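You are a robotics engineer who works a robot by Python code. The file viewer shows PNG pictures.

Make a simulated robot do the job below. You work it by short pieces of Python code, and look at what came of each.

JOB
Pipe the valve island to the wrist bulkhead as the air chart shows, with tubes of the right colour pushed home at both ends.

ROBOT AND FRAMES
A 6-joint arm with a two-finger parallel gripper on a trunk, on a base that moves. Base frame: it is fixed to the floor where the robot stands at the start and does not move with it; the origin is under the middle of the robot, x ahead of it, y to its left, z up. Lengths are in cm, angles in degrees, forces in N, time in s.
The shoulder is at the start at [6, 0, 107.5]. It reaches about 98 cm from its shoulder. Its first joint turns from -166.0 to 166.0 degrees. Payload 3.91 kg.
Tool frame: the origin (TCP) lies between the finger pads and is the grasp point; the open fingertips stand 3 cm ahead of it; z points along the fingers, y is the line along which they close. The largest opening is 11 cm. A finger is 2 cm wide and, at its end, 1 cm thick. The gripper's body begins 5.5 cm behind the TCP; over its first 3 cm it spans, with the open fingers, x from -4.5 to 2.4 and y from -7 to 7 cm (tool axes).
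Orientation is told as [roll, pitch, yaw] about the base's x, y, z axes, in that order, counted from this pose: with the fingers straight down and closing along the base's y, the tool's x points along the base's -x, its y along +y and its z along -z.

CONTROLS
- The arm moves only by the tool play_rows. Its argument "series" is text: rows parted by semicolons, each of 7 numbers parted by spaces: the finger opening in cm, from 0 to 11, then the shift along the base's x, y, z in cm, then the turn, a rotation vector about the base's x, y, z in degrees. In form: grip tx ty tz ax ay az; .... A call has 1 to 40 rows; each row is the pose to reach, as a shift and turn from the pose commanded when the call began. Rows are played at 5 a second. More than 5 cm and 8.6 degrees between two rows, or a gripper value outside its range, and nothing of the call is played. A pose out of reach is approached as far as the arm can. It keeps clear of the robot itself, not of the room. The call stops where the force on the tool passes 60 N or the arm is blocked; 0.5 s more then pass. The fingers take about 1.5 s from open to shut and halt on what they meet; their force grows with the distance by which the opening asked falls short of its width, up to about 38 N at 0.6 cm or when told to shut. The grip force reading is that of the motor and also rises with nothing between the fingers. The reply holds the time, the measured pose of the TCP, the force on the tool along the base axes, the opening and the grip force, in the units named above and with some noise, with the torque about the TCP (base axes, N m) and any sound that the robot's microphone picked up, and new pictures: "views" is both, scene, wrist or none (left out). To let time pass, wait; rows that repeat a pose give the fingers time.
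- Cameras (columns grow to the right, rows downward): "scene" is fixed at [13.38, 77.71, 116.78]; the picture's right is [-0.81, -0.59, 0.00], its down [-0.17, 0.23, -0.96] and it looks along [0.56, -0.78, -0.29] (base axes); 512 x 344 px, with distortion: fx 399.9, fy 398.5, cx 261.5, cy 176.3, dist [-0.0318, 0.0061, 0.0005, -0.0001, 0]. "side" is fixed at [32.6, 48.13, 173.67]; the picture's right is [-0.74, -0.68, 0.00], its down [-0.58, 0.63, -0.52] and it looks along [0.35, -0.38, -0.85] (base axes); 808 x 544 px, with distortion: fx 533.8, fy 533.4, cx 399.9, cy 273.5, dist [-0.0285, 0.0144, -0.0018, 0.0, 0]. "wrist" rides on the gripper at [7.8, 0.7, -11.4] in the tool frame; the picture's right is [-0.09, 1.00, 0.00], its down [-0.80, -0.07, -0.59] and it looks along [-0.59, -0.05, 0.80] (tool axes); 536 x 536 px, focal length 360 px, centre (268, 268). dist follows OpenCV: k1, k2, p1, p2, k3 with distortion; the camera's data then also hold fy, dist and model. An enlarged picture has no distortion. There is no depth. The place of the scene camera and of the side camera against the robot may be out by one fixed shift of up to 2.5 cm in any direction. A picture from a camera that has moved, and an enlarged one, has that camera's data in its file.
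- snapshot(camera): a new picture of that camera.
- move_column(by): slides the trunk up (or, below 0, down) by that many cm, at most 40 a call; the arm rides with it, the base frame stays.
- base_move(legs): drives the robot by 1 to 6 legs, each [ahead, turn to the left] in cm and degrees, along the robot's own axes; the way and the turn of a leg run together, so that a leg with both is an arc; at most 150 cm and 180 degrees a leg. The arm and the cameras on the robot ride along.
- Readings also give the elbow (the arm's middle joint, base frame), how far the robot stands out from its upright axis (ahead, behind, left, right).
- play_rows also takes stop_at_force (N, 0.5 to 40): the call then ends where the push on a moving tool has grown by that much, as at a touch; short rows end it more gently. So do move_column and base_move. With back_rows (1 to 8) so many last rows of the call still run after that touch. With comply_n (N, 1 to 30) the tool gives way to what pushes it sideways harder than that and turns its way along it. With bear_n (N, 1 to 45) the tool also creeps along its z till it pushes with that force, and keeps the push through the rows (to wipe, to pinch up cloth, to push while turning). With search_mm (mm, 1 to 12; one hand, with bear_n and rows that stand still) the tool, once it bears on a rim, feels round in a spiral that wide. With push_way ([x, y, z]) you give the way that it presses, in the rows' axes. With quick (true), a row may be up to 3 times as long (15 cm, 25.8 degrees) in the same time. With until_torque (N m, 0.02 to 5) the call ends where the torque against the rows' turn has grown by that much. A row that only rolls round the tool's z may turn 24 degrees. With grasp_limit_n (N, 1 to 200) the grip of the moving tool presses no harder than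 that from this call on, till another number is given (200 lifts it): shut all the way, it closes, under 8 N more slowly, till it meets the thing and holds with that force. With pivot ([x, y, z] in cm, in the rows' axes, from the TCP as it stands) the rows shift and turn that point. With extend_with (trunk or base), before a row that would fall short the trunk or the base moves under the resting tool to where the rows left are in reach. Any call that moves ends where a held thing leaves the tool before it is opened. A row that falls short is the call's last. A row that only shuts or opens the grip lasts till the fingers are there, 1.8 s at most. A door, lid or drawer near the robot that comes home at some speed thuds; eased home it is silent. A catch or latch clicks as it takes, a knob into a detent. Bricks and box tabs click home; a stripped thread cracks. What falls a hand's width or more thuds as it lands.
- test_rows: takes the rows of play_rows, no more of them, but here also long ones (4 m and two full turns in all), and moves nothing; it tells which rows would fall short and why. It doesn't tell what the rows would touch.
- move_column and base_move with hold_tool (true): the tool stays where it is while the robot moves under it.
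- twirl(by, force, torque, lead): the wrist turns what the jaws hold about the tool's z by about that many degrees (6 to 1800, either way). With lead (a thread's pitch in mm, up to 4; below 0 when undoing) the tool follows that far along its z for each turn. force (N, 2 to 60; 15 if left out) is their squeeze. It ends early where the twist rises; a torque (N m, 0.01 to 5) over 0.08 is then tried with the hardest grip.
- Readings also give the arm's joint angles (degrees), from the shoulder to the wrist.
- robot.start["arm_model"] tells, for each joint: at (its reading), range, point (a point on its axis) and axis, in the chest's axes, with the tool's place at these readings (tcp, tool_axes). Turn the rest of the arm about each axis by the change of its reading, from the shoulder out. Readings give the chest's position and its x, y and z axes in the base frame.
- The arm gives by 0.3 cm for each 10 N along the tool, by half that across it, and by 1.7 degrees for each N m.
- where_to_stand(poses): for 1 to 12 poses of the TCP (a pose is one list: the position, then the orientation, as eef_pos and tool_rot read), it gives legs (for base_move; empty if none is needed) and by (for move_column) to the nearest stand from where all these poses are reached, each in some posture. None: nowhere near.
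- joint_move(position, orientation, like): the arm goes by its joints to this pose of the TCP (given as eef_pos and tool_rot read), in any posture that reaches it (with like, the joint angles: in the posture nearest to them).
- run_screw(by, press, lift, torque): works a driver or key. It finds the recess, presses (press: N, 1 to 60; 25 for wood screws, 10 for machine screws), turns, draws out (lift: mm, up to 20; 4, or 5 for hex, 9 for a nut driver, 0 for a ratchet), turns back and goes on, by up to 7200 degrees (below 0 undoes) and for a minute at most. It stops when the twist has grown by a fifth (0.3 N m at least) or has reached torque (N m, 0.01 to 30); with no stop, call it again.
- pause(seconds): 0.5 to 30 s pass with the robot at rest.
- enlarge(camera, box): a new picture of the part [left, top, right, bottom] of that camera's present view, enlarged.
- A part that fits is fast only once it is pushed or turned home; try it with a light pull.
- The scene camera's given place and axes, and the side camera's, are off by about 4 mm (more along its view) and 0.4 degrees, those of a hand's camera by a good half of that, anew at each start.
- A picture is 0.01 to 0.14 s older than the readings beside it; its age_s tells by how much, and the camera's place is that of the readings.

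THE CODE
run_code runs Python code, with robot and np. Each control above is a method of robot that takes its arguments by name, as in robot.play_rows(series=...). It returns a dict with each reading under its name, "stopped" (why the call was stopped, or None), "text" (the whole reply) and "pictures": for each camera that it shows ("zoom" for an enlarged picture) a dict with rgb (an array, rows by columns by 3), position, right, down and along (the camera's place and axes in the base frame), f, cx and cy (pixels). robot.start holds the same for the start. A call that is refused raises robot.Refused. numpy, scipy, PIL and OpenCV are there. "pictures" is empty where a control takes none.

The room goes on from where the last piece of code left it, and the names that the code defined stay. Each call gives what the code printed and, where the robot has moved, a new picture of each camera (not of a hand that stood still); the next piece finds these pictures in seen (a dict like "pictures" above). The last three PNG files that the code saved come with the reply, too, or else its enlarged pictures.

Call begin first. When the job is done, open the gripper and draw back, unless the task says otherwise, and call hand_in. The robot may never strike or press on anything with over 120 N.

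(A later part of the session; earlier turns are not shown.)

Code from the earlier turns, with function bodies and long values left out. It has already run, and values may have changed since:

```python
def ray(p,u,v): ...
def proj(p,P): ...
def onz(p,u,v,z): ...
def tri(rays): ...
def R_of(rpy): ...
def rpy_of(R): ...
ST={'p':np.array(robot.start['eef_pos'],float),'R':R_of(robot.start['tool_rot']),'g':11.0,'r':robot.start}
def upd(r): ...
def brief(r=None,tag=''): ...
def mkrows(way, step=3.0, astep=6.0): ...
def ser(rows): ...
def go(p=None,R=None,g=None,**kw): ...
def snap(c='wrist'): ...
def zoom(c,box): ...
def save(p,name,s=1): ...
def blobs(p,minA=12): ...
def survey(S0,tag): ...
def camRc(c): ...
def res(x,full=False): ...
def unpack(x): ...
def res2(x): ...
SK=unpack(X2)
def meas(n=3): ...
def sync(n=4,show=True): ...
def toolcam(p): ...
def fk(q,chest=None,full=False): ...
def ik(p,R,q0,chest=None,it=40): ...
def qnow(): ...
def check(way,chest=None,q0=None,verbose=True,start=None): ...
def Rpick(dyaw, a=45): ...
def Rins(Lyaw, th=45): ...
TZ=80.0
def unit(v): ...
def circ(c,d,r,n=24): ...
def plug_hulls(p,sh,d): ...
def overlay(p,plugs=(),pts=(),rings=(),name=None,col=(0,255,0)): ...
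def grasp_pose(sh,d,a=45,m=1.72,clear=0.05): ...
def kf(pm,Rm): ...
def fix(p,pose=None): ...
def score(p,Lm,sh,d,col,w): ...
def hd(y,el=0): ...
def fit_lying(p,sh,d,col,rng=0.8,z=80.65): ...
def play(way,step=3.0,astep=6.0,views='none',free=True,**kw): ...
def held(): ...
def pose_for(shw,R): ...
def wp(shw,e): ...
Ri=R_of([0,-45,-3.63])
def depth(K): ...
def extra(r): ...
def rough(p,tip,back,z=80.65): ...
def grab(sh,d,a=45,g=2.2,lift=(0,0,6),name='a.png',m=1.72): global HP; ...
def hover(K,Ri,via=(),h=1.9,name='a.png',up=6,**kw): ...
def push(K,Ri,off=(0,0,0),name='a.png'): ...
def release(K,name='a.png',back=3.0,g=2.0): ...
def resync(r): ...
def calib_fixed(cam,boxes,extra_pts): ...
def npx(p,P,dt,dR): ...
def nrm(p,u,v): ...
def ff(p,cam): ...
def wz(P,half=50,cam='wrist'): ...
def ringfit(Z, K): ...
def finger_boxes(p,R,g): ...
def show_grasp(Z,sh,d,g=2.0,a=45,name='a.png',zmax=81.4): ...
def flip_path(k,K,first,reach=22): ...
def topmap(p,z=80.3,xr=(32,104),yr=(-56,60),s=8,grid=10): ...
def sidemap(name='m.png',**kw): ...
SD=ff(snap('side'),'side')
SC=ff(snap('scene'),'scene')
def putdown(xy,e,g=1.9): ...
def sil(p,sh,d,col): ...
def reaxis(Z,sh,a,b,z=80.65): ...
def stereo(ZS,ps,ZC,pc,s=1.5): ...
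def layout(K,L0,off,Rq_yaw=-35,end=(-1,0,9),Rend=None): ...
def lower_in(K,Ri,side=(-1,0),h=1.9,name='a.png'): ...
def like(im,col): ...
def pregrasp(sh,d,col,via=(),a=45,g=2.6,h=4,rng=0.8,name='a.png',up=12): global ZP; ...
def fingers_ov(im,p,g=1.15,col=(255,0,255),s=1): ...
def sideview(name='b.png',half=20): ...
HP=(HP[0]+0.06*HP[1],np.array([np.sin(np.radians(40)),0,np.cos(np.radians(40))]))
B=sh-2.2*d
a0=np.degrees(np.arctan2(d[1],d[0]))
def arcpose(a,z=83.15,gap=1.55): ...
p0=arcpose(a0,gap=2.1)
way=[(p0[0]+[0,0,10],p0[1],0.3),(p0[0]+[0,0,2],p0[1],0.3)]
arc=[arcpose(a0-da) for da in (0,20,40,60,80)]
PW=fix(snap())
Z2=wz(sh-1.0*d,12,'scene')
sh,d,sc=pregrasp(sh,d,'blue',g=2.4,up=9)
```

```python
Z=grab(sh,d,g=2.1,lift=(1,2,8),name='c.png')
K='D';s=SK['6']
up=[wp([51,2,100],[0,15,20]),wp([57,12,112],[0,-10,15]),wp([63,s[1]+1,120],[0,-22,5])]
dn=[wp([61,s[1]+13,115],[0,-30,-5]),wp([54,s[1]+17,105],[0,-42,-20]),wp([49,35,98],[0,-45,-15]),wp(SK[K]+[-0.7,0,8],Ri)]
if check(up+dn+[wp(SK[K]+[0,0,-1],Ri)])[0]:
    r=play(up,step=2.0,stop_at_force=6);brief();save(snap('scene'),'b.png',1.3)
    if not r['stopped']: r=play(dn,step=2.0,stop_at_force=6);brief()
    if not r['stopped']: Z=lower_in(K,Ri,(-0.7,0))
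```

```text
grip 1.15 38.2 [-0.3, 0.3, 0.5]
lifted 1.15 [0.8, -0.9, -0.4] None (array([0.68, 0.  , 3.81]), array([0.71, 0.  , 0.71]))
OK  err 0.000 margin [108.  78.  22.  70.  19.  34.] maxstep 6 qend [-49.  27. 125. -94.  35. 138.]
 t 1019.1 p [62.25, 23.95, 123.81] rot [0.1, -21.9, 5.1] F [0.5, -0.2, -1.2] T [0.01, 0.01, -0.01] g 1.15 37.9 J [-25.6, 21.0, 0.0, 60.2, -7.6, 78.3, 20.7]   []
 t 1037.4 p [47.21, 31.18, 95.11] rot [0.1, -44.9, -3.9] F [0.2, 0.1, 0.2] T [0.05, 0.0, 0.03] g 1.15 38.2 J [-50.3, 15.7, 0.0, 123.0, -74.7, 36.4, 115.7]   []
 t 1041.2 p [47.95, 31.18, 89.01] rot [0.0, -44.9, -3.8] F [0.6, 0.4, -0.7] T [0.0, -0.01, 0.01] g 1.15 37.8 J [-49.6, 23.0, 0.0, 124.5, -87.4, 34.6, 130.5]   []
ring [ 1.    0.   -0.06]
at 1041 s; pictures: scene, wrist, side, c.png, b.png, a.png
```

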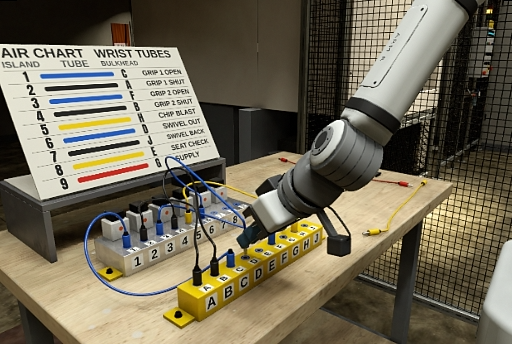

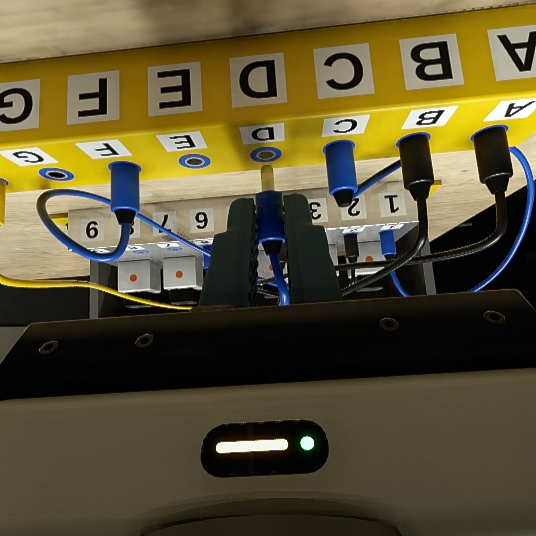

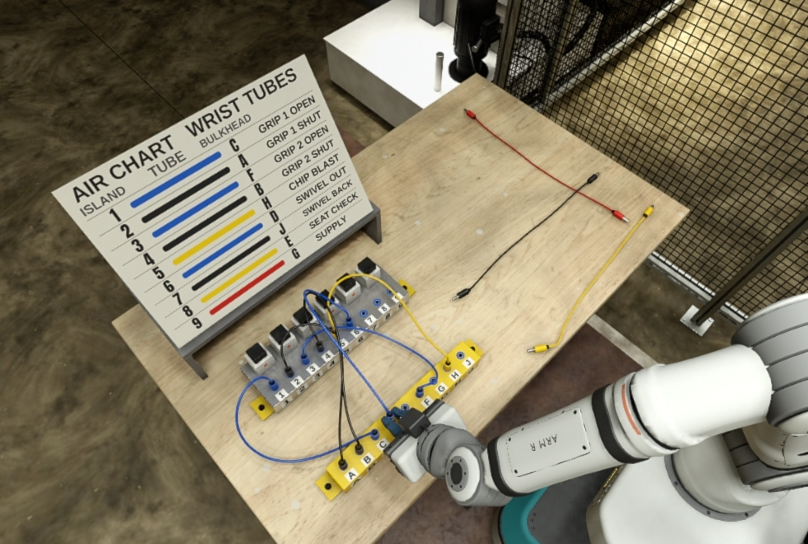

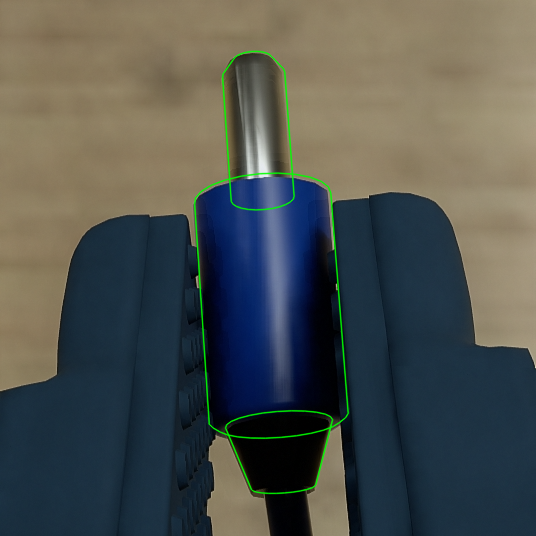

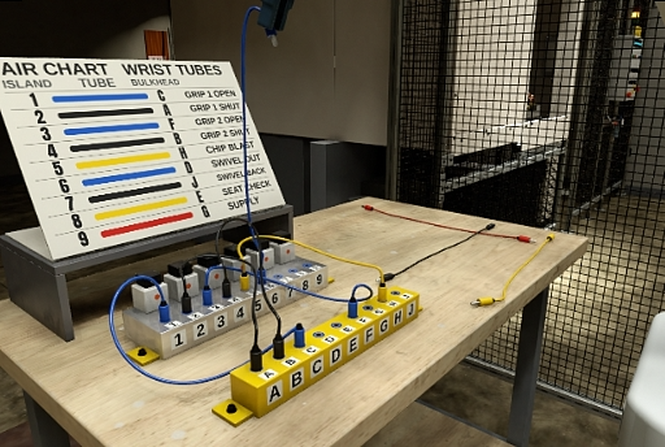

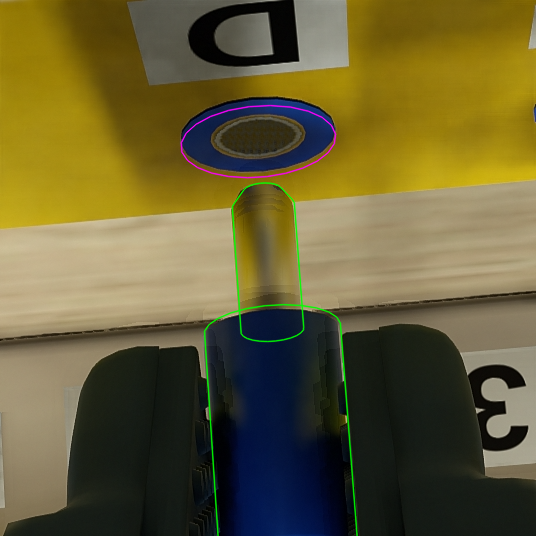

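```python
if push(K,Ri):
    release(K,'b.png')
    way=[([42,10,110],R_of([0,0,0]),6),([55,-2,102],R_of([0,0,0]),11)]
    if check(way)[0]: play(way)
```

```text
0.80 [0.08 0.03 0.92] [1.2, 0.6, 3.8] None []
 0.20 [0.01 0.1  0.54] [1.9, 1.1, 7.4] None []
 -0.30 [ 0.11 -0.05  0.16] [1.5, -1.2, 9.0] None []
 -0.70 [ 0.06 -0.02 -0.  ] [3.0, 0.4, 14.3] None ['heard: snap']
 -1.00 [ 0.06 -0.01 -0.01] [5.3, -1.9, 22.6] None []
 0.27 [ 0.06  0.02 -0.08] [4.3, 1.3, -6.4] None []
 -0.71 [-0.03  0.07 -0.13] [2.8, 0.8, 14.2] None []
 -0.06 [-0.01  0.08 -0.12] [2.3, 1.4, -1.7] None []
snap True moved in pull -0.07
 t 1058.6 p [44.38, 31.48, 102.65] rot [0.2, -45.2, -3.8] F [-0.3, -0.2, 0.0] T [0.01, 0.0, 0.0] g 1.95 0.0 J [-53.7, 6.7, 0.0, 120.8, -61.3, 42.8, 101.1]   []
OK  err 0.000 margin [110.  79.  26. 103.  42.  71.] maxstep 9 qend [  2.  15. 101.  -0.  64.  -2.]
at 1062 s; pictures: scene, wrist, side, a.png, b.png
```

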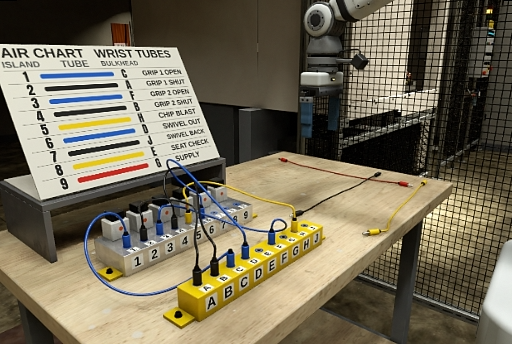

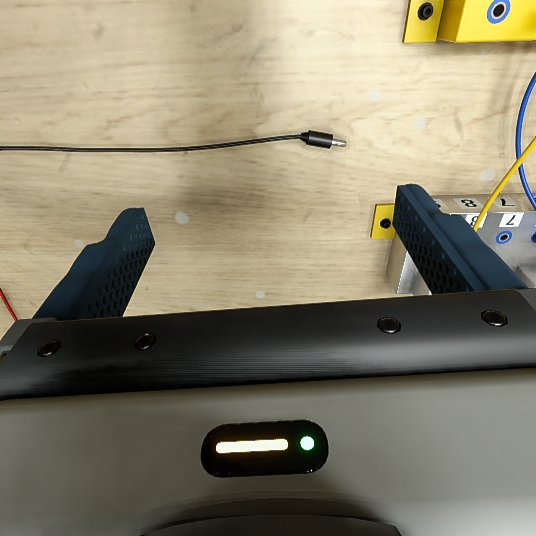

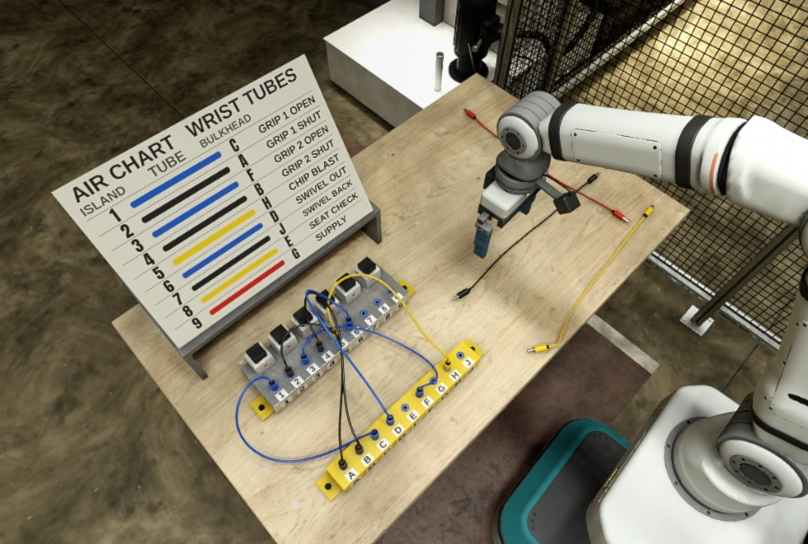

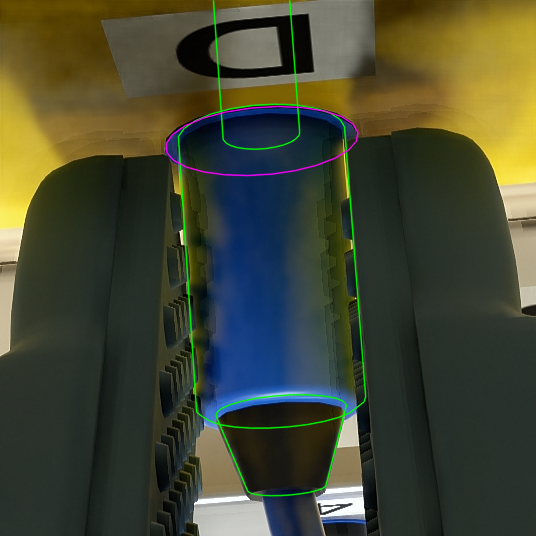

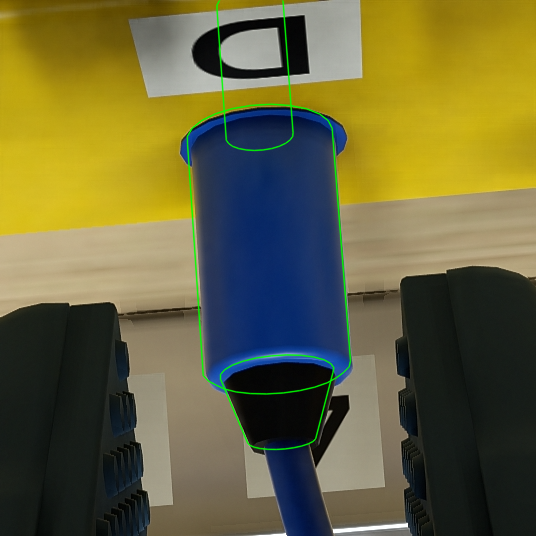

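```python
PW=fix(snap());sh,d=rough(PW,(347,144),(302,136));print(sh,d)
Z2=wz(sh-1.0*d,14,'scene')
sh,d,sc=pregrasp(sh,d,'black',g=2.4,up=9,a=50)
overlay(Z2,[(sh,d)],name='b.png');print(sc)
```

```text
[57.76  3.56 80.65] [0.26 0.97 0.  ]
OK  err 0.000 margin [146.  79.  34.  98.  44. 125.] maxstep 3 qend [ 18.  39. 113.  66.  57.  35.]
fit [57.9   3.43 80.65] [0.26 0.97 0.  ] score 0.34 moved [ 0.14 -0.13  0.  ]
0.33727967739105225
at 1067 s; pictures: scene, wrist, side, a.png, b.png
```

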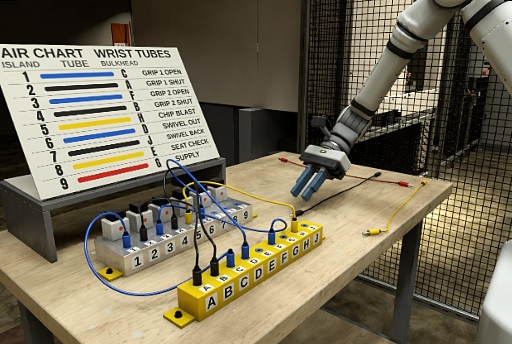

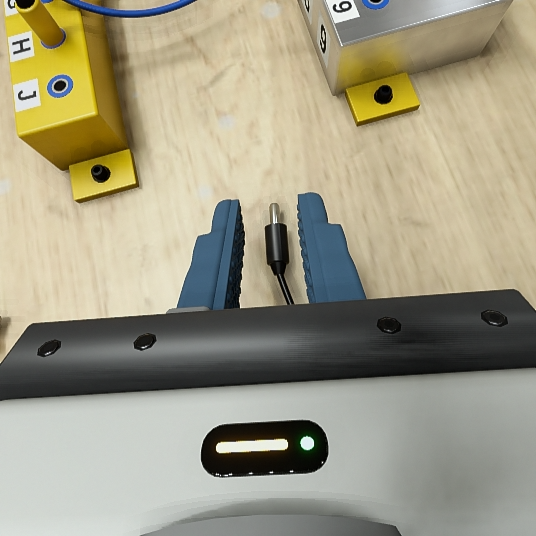

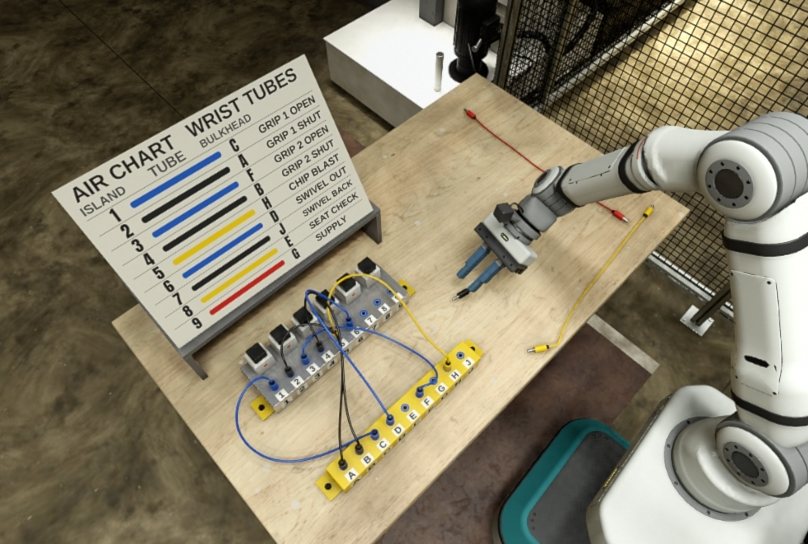

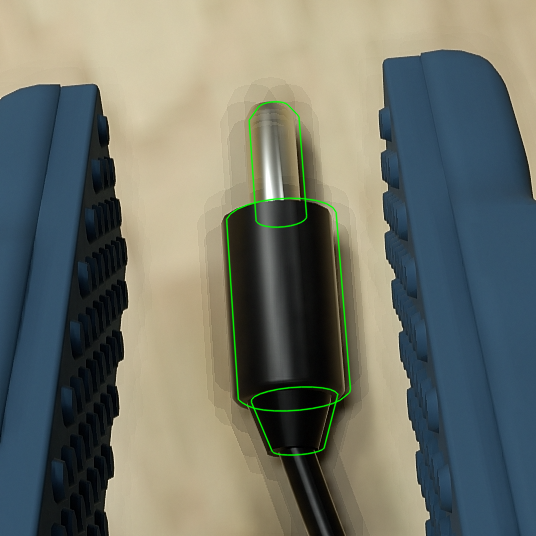

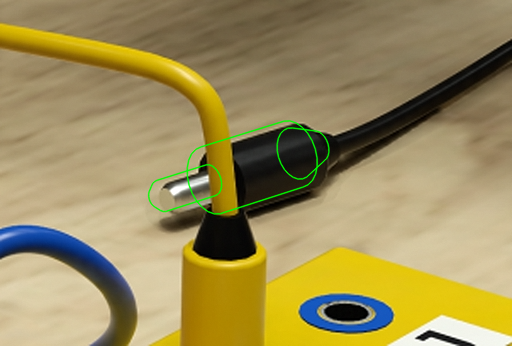

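```python
sh,d=np.array([54.7,-41.2,80.65]),unit([-0.02,-1,0])
sh,d,sc=pregrasp(sh,d,'black',g=2.4,up=9,a=50,via=[(ST['p']+[0,-2,12],None,None),([52,-20,102],R_of([0,10,0]),None),([52,-32,98],R_of([0,30,70]),None)],rng=1.0)
Z2=wz(sh-1.0*d,14,'scene');overlay(Z2,[(sh,d)],name='b.png')
```

```text
OK  err 0.000 margin [140.  75.  34.  83.  29.  96.] maxstep 6 qend [ 24.  43. 103. -81.  45. -46.]
fit [ 54.7  -41.49  80.65] [-0.08 -1.    0.  ] score 0.30 moved [ 0.   -0.29  0.  ]
at 1076 s; pictures: scene, wrist, side, a.png, b.png
```

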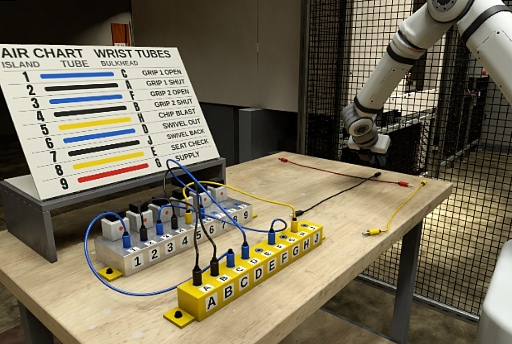

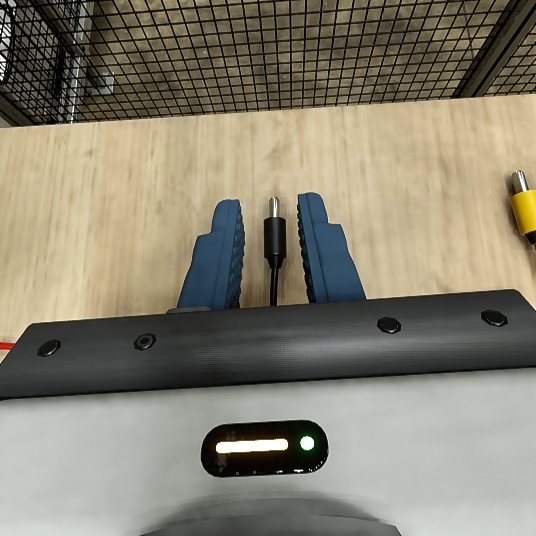

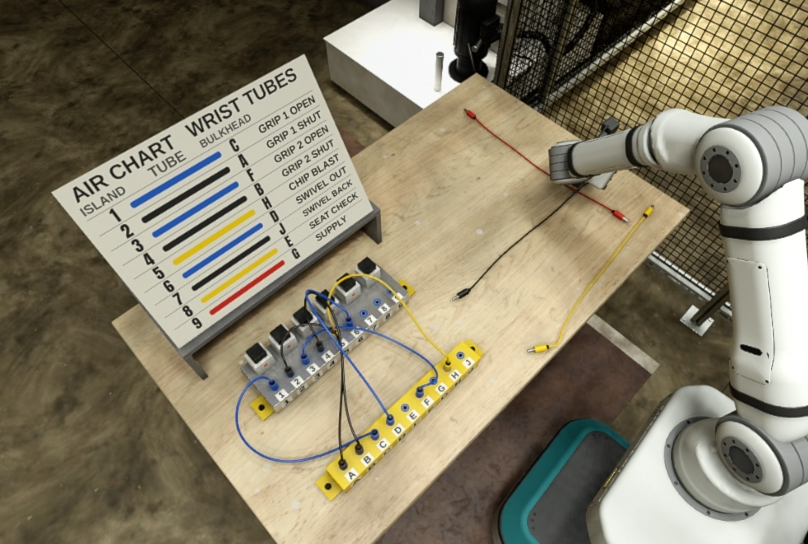

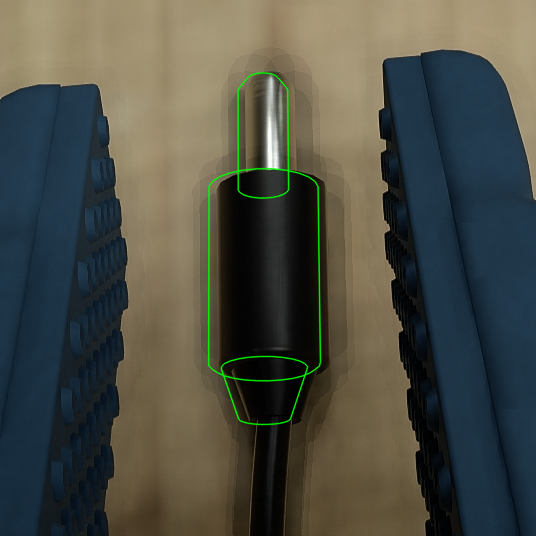

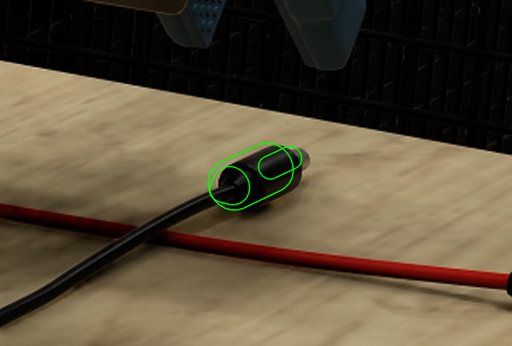

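```python
sh,d=reaxis(ZP,sh,(270,115),(274,410));print(sh,d)
Z=grab(sh,d,a=50,g=2.2,lift=(0,2,8),m=1.62)
Rq=R_of([0,-40,-35])
way=[wp([54,-30,102],[0,20,80]),wp([53,-16,116],[0,0,50]),wp([51,-11,122],[0,-20,0]),wp([48.5,-10,120.5],Rq)]
if check(way)[0]: play(way,step=1.5);robot.pause(seconds=4);brief()
```

```text
[ 54.6  -41.48  80.65] [-0.08 -1.    0.  ]
grip 1.15 38.1 [0.1, 0.5, 0.0]
lifted 1.15 [-0.2, 0.1, 0.0] None (array([0.54, 0.  , 3.87]), array([0.64, 0.  , 0.77]))
OK  err 0.000 margin [141.  68.  39.  94.  23.  76.] maxstep 7 qend [  2. -16. 108. -25.  55.  41.]
 t 1092.6 p [46.87, -8.77, 123.73] rot [-0.3, -40.4, -34.7] F [0.0, 0.2, -0.8] T [0.0, 0.02, -0.02] g 1.15 38.0 J [2.3, -15.7, 0.0, 107.8, -25.4, 55.1, 41.1]   []
at 1097 s; pictures: scene, wrist, side, a.png
```

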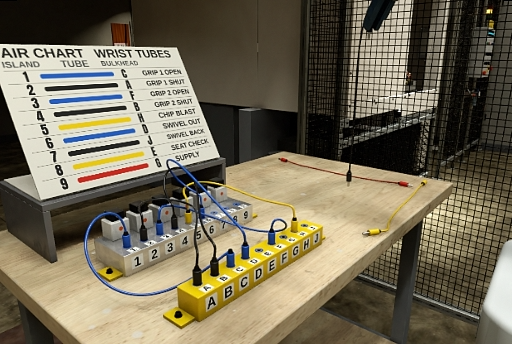

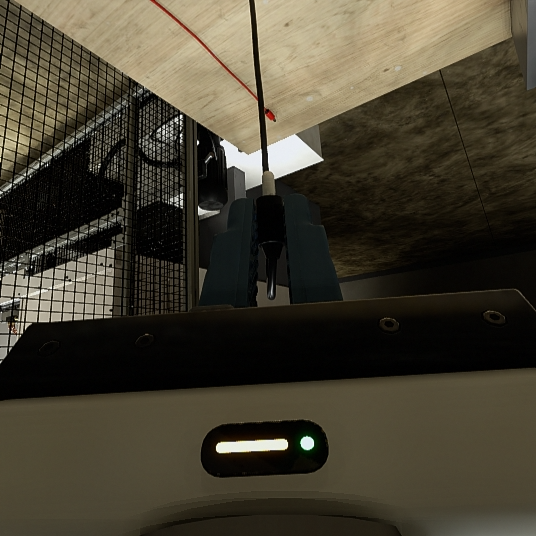

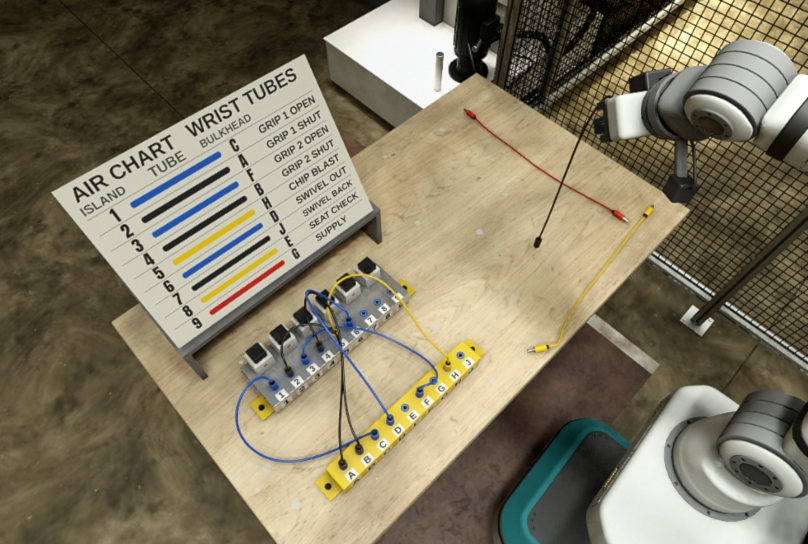

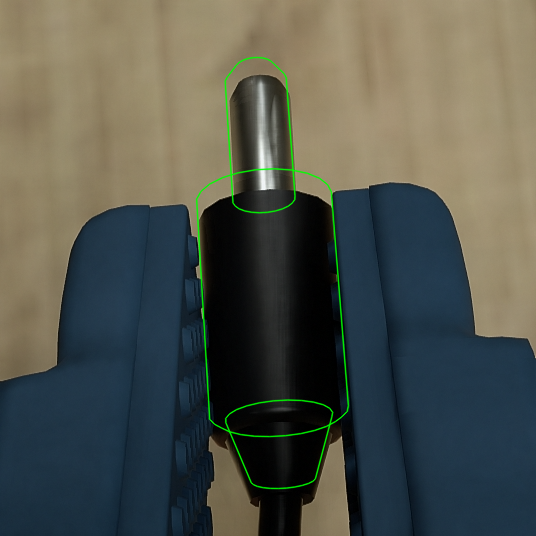

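```python
HP=(HP[0]-0.19*HP[1],HP[1])
hp=tri([ray(SC,349,176),ray(SD,538,242)]);off=hp[0]-held()[0];print(hp,off)
assert abs(off[0])<7 and -9<off[1]<1 and -40<off[2]<-30
def layout(K,L0,off,Rq_yaw=-35,end=(-1,0,9),Rend=None):
    Rend=Ri if Rend is None else Rend;_,th,ye=rpy_of(Rend)
    zt=TZ+2.5-off[2];s=SK[K];p0=np.array([L0[0]-off[0],L0[1]-off[1],zt+0.3])
    way=[wp(p0,[0,th,Rq_yaw])]
    assert check(way)[0];play(way,step=1.0);robot.pause(seconds=1.5)
    e=s+np.array(end);way=[]
    for t,hz in [(0.27,0.92),(0.56,0.72),(0.8,0.4),(1,0)]:
        q=p0+(e-p0)*t;q[2]=e[2]+(p0[2]-e[2])*hz;way.append(wp(q,[0,th,Rq_yaw+(ye-Rq_yaw)*t]))
    assert check(way+[wp(SK[K],Rend)])[0];play(way,step=1.5);brief()
K='7';R7=R_of([0,-40,-3.63])
layout(K,(51,-13),off,end=(-0.5,-3,8),Rend=R7)
go(pose_for(SK[K]+[0,0,7],R7),step=0.7,stop_at_force=4)
Z=lower_in(K,R7,(0,0))
```

```text
(array([ 52.15, -13.22,  87.  ]), [0.008626307599719808, 0.0086263075997274]) [  3.64  -3.23 -33.69]
OK  err 0.000 margin [162.  67.  32. 137.  60. 127.] maxstep 3 qend [  2. -17. 115. -27.  50.  45.]
OK  err 0.000 margin [140.  67.  32.  80.  65.  67.] maxstep 6 qend [-24.  32. 109. -84.  17. 105.]
 t 1106.2 p [64.85, 16.65, 95.18] rot [0.0, -40.1, -3.5] F [-0.7, 0.0, 0.0] T [0.01, 0.0, 0.01] g 1.15 38.1 J [-21.0, 22.7, 0.0, 109.6, -57.2, 18.6, 75.0]   []
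 t 1110.8 p [65.32, 19.74, 89.02] rot [0.0, -40.1, -3.6] F [0.0, -0.4, 0.8] T [-0.04, 0.0, 0.0] g 1.15 38.6 J [-24.0, 30.0, 0.0, 109.0, -76.8, 17.8, 97.9]   []
ring [0.96 0.1  0.02]
at 1111 s; pictures: scene, wrist, side, a.png
```

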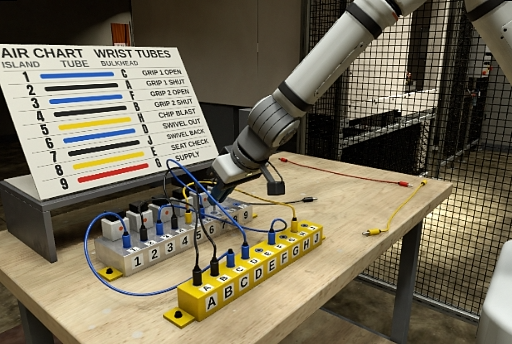

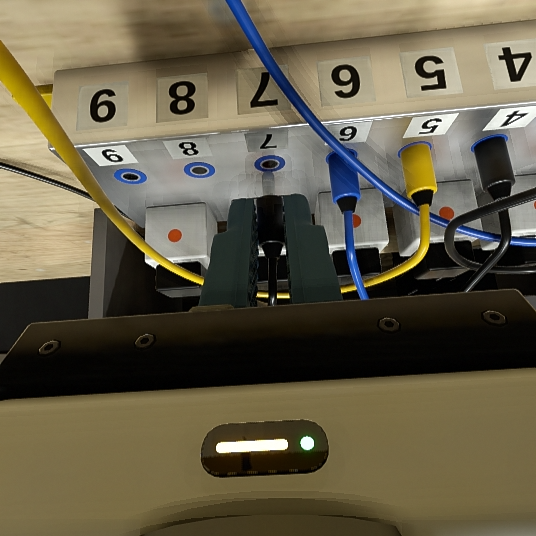

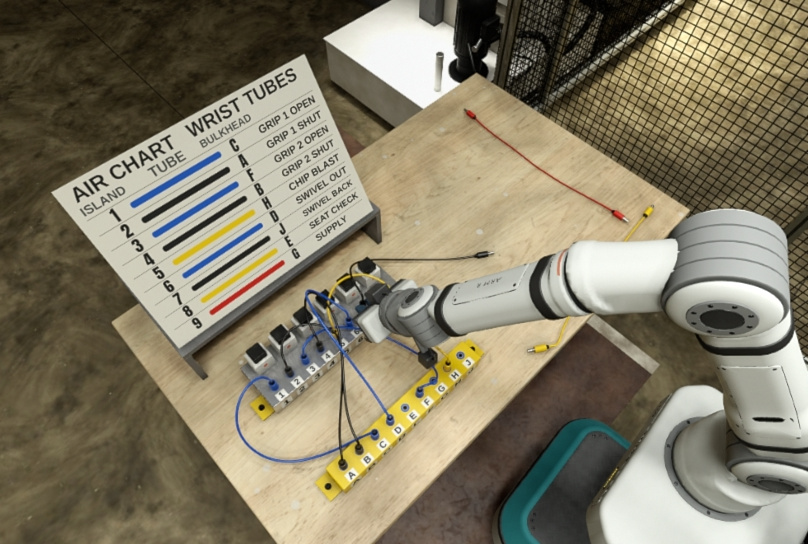

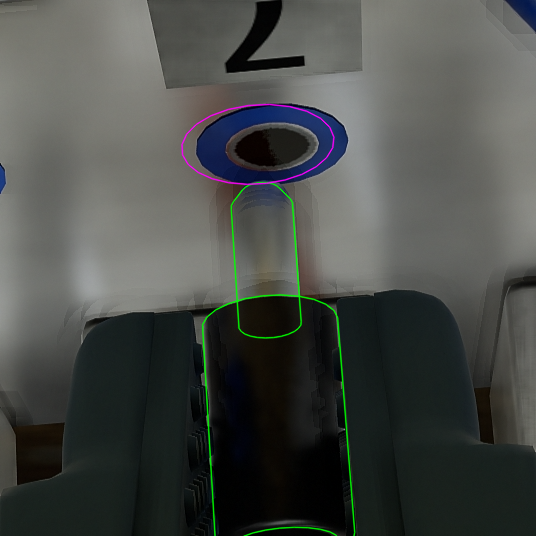

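```python
o=R7[:,1]*0.13
go(pose_for(SK[K]+o+[0,0,1.9],R7),free=False)
if push(K,R7,off=o):
    release(K,'b.png')
    way=[([58,2,108],R_of([0,0,0]),6),([60,-10,102],R_of([0,0,0]),11)]
    if check(way)[0]: play(way)
```

```text
0.80 [-0.07  0.09  1.03] [-2.0, -1.6, 3.6] None []
 0.20 [-0.02 -0.02  0.63] [-2.6, -2.1, 7.5] None []
 -0.30 [-0.18  0.08  0.36] [-4.8, -1.4, 13.8] None []
 -0.70 [-0.12  0.08 -0.02] [-5.4, -1.8, 13.7] None ['heard: snap']
 -1.00 [-0.12  0.1  -0.02] [-3.6, -1.1, 20.5] None []
 0.26 [-0.02 -0.07  0.08] [-2.5, -1.2, -3.0] None []
 -0.72 [-0.01  0.1   0.06] [-3.8, -2.9, 13.8] None []
 -0.07 [0.   0.11 0.06] [-3.0, -1.8, 1.7] None []
snap True moved in pull 0.11
 t 1131.1 p [61.94, 20.08, 102.9] rot [-0.1, -40.2, -3.6] F [-0.5, -0.2, 1.1] T [0.01, -0.03, 0.03] g 1.94 0.1 J [-26.1, 15.6, 0.0, 106.5, -42.5, 28.4, 62.3]   []
OK  err 0.000 margin [138.  95.  40. 122.  40. 110.] maxstep 11 qend [ 10.  23.  89.  -0.  68. -10.]
at 1134 s; pictures: scene, wrist, side, a.png, b.png
```

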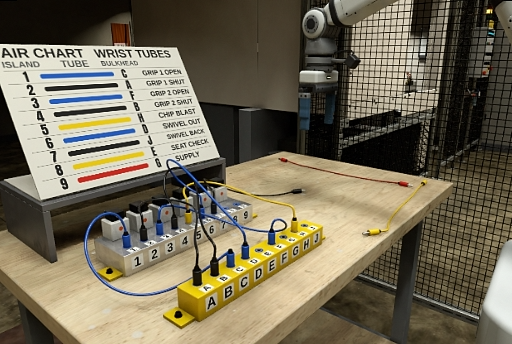

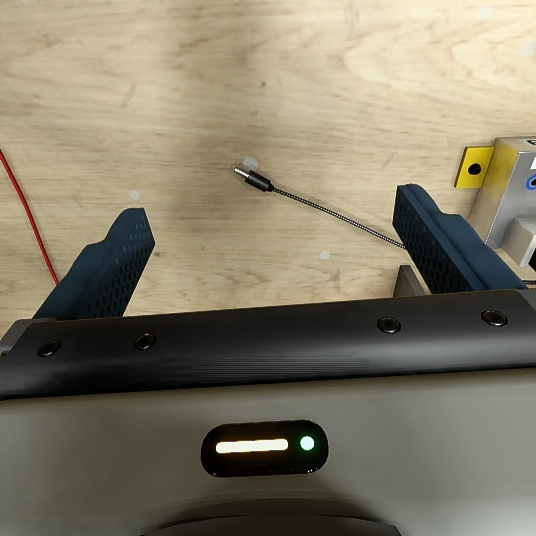

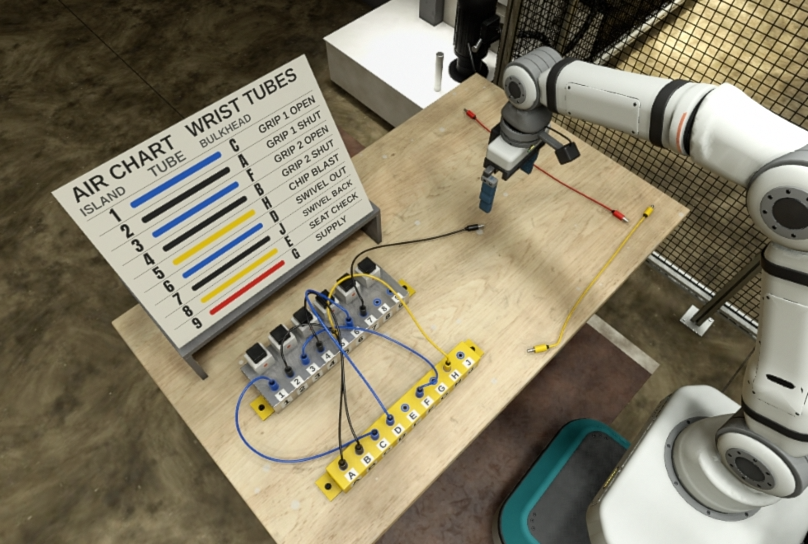

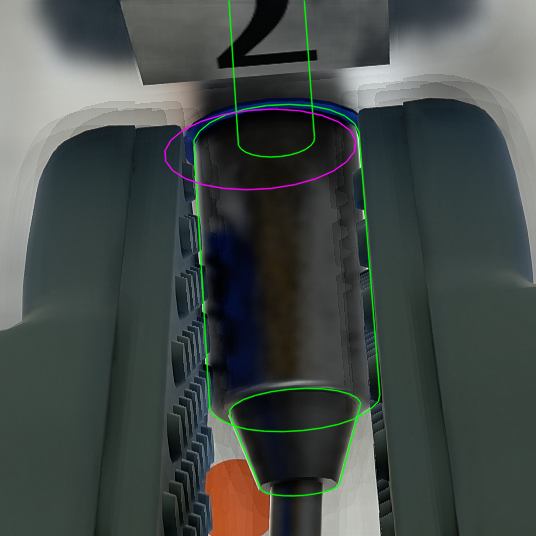

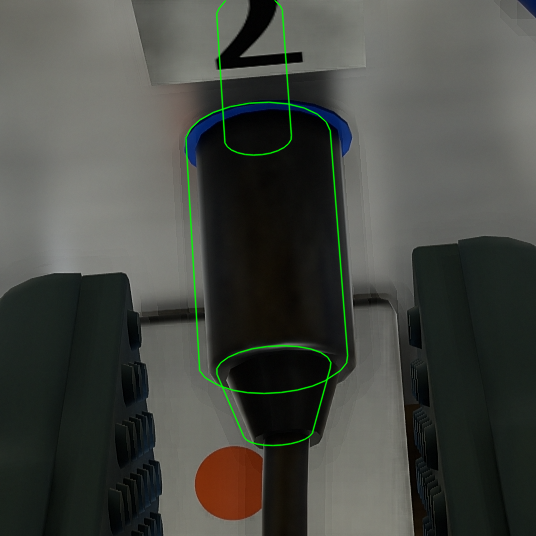

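```python
PW=fix(snap());sh,d=rough(PW,(234,168),(273,189));print(sh,d)
Z=wz(sh-0.7*d,45);sh,d,sc=fit_lying(Z,sh,d,'black');print(sh,d,sc);overlay(Z,[(sh,d)],name='b.png')
pg,Rg=grasp_pose(sh,d,5,m=2.1)
way=[(pg+[0,0,8],Rg,2.6),(pg+[0,0,3],Rg,2.6)]
if check(way)[0]:
    play(way);Z=grab(sh,d,a=5,g=2.6,lift=(0,0,1.5),m=2.1)
    e=[0,5,45];way=[wp([54,-9,82.2],e)]
    if check(way)[0]:
        play(way,step=1.0);pl=putdown([54,-9],e,g=2.6);print(pl)
        go([54,-9,100],R_of([0,5,0]),11)
```

```text
[ 65.22 -12.48  80.65] [-0.58 -0.82  0.  ]
[ 65.47 -12.43  80.65] [-0.57 -0.82  0.  ] 0.29822033643722534
OK  err 0.000 margin [154.  76.  58. 159.  47. 110.] maxstep 4 qend [  9.  42.  83.  -5.  57. -61.]
grip 1.17 38.4 [-0.3, -0.8, 1.0]
lifted 1.17 [0.0, 0.1, -0.3] None (array([1.19, 0.  , 2.57]), array([1.  , 0.  , 0.09]))
OK  err 0.000 margin [155.  75.  39. 158.  59. 111.] maxstep 5 qend [  8.  30. 108.  -6.  45. -48.]
down [54.   -9.   80.68] [-0.5, -0.2, -0.1]
(array([54.  , -9.  , 80.65]), array([-0.71, -0.71,  0.  ]))
at 1151 s; pictures: scene, wrist, side, b.png, a.png
```

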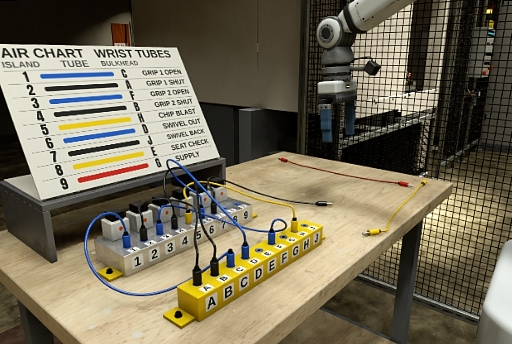

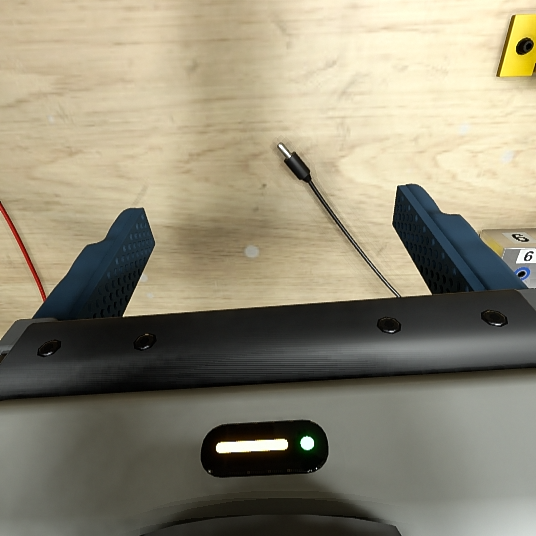

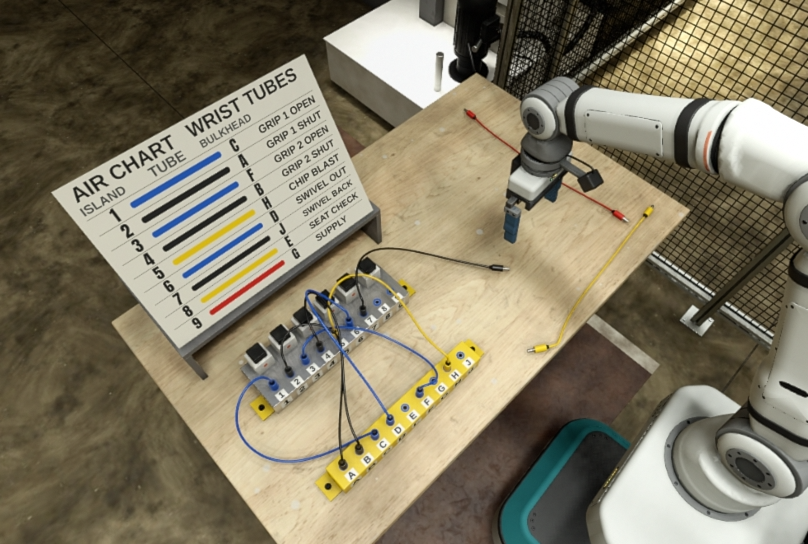

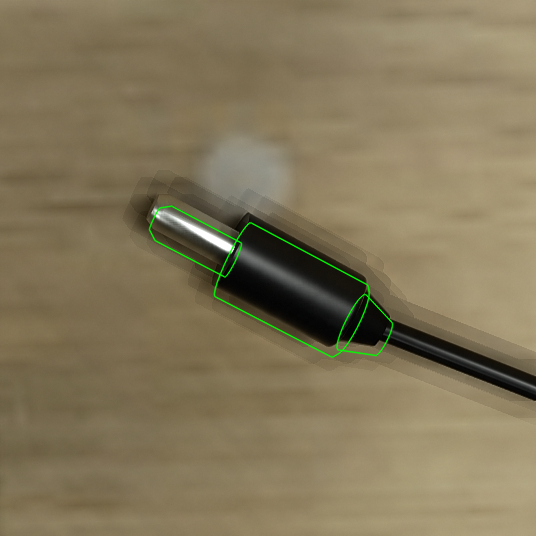

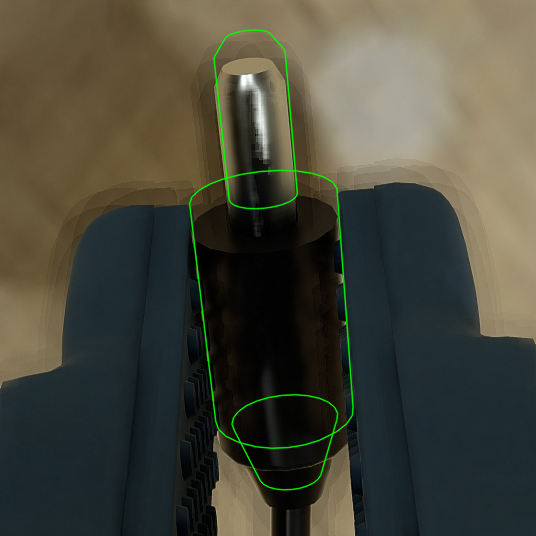

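```python
PW=fix(snap());sh,d=rough(PW,(279,144),(309,181));print(sh,d)
Z2=wz(sh-1.0*d,12,'scene')
sh,d,sc=pregrasp(sh,d,'black',g=2.4,up=8)
overlay(Z2,[(sh,d)],name='b.png')
```

```text
[55.34 -7.45 80.65] [-0.82 -0.58  0.  ]
OK  err 0.000 margin [154.  66.  47. 141.  20. 145.] maxstep 2 qend [ -2.  52.  80. -22.  88. -24.]
fit [55.24 -7.58 80.65] [-0.83 -0.56  0.  ] score 0.30 moved [-0.1  -0.13  0.  ]
at 1154 s; pictures: scene, wrist, side, a.png, b.png
```

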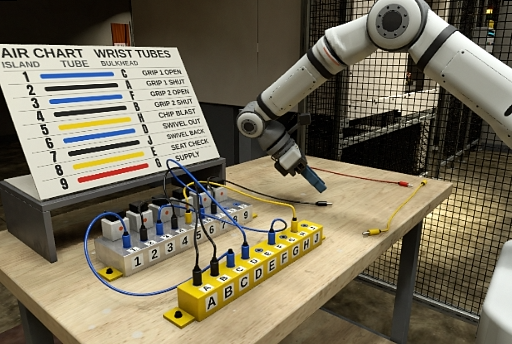

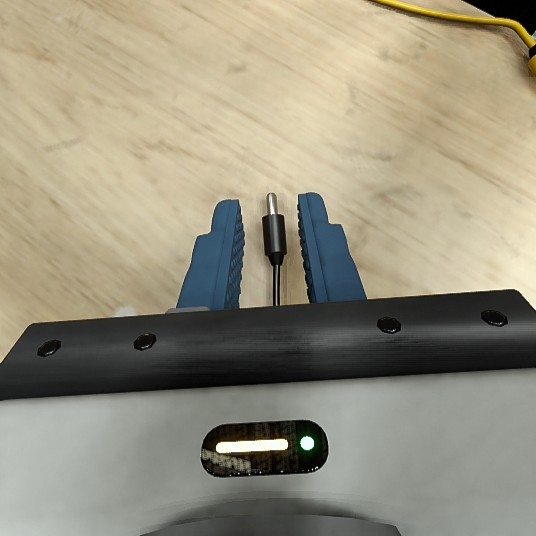

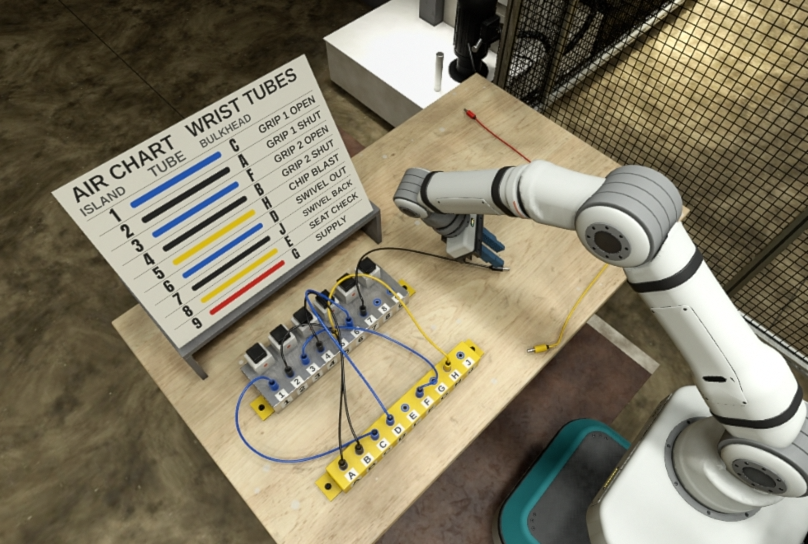

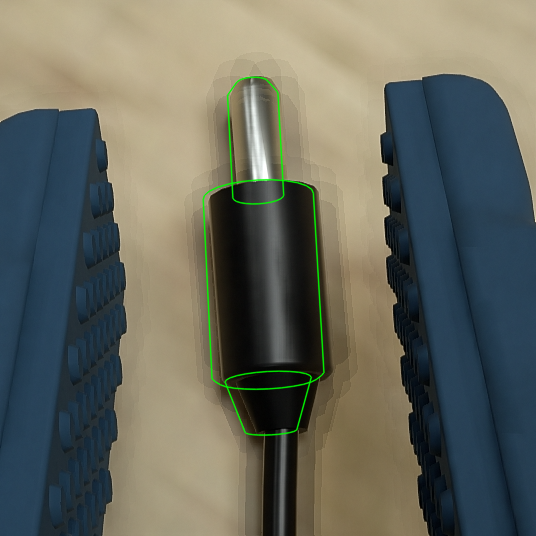

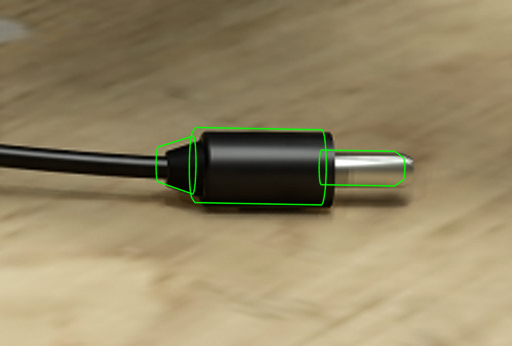

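```python
sh,d=reaxis(ZP,sh,(257,120),(278,420))
Z=grab(sh,d,g=2.1,lift=(0,1,8),name='c.png')
K='J';s=SK['7'];RJ=R_of([0,-45,-10])
up=[wp([55,-2,100],[0,15,30]),wp([58,8,112],[0,-10,15]),wp([63,s[1]+1,120],[0,-22,0])]
dn=[wp([61,s[1]+9,116],[0,-30,-15]),wp([55,s[1]+7,108],[0,-42,-30]),wp([51,18,100],[0,-45,-25]),wp(SK[K]+[-0.3,-0.3,8],RJ)]
if check(up+dn+[wp(SK[K]+[0,0,-1],RJ)])[0]:
    r=play(up,step=2.0,stop_at_force=6);brief();save(snap('scene'),'b.png',1.3)
    if not r['stopped']: r=play(dn,step=2.0,stop_at_force=6);brief()
    if not r['stopped']: Z=lower_in(K,RJ,(-0.3,-0.3))
```

```text
grip 1.16 37.9 [-0.6, 1.1, 0.0]
lifted 1.16 [0.2, -0.4, 0.5] None (array([0.68, 0.  , 3.81]), array([0.71, 0.  , 0.71]))
OK  err 0.000 margin [120.  73.   4.  45.  19.  16.] maxstep 9 qend [ -33.   18.  143. -119.   33.  156.]
 t 1178.8 p [62.36, 20.6, 123.8] rot [0.1, -22.1, -0.1] F [0.7, -0.5, -0.7] T [-0.03, 0.02, -0.02] g 1.16 37.8 J [-23.1, 18.8, 0.0, 63.5, -8.7, 77.3, 23.5]   []
 t 1196.4 p [46.48, 14.06, 95.16] rot [-0.1, -45.1, -10.0] F [-0.1, -0.1, 1.2] T [0.0, -0.01, 0.01] g 1.16 38.3 J [-32.5, 3.1, 0.0, 140.6, -90.2, 28.6, 123.1]   []
 t 1200.2 p [46.81, 14.41, 89.06] rot [-0.1, -45.1, -10.0] F [-0.1, 0.0, -0.2] T [-0.02, -0.01, 0.0] g 1.16 38.1 J [-32.7, 12.8, 0.0, 142.7, -110.5, 30.9, 146.6]   []
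ring [1.   0.08 0.02]
at 1200 s; pictures: scene, wrist, side, c.png, b.png, a.png
```

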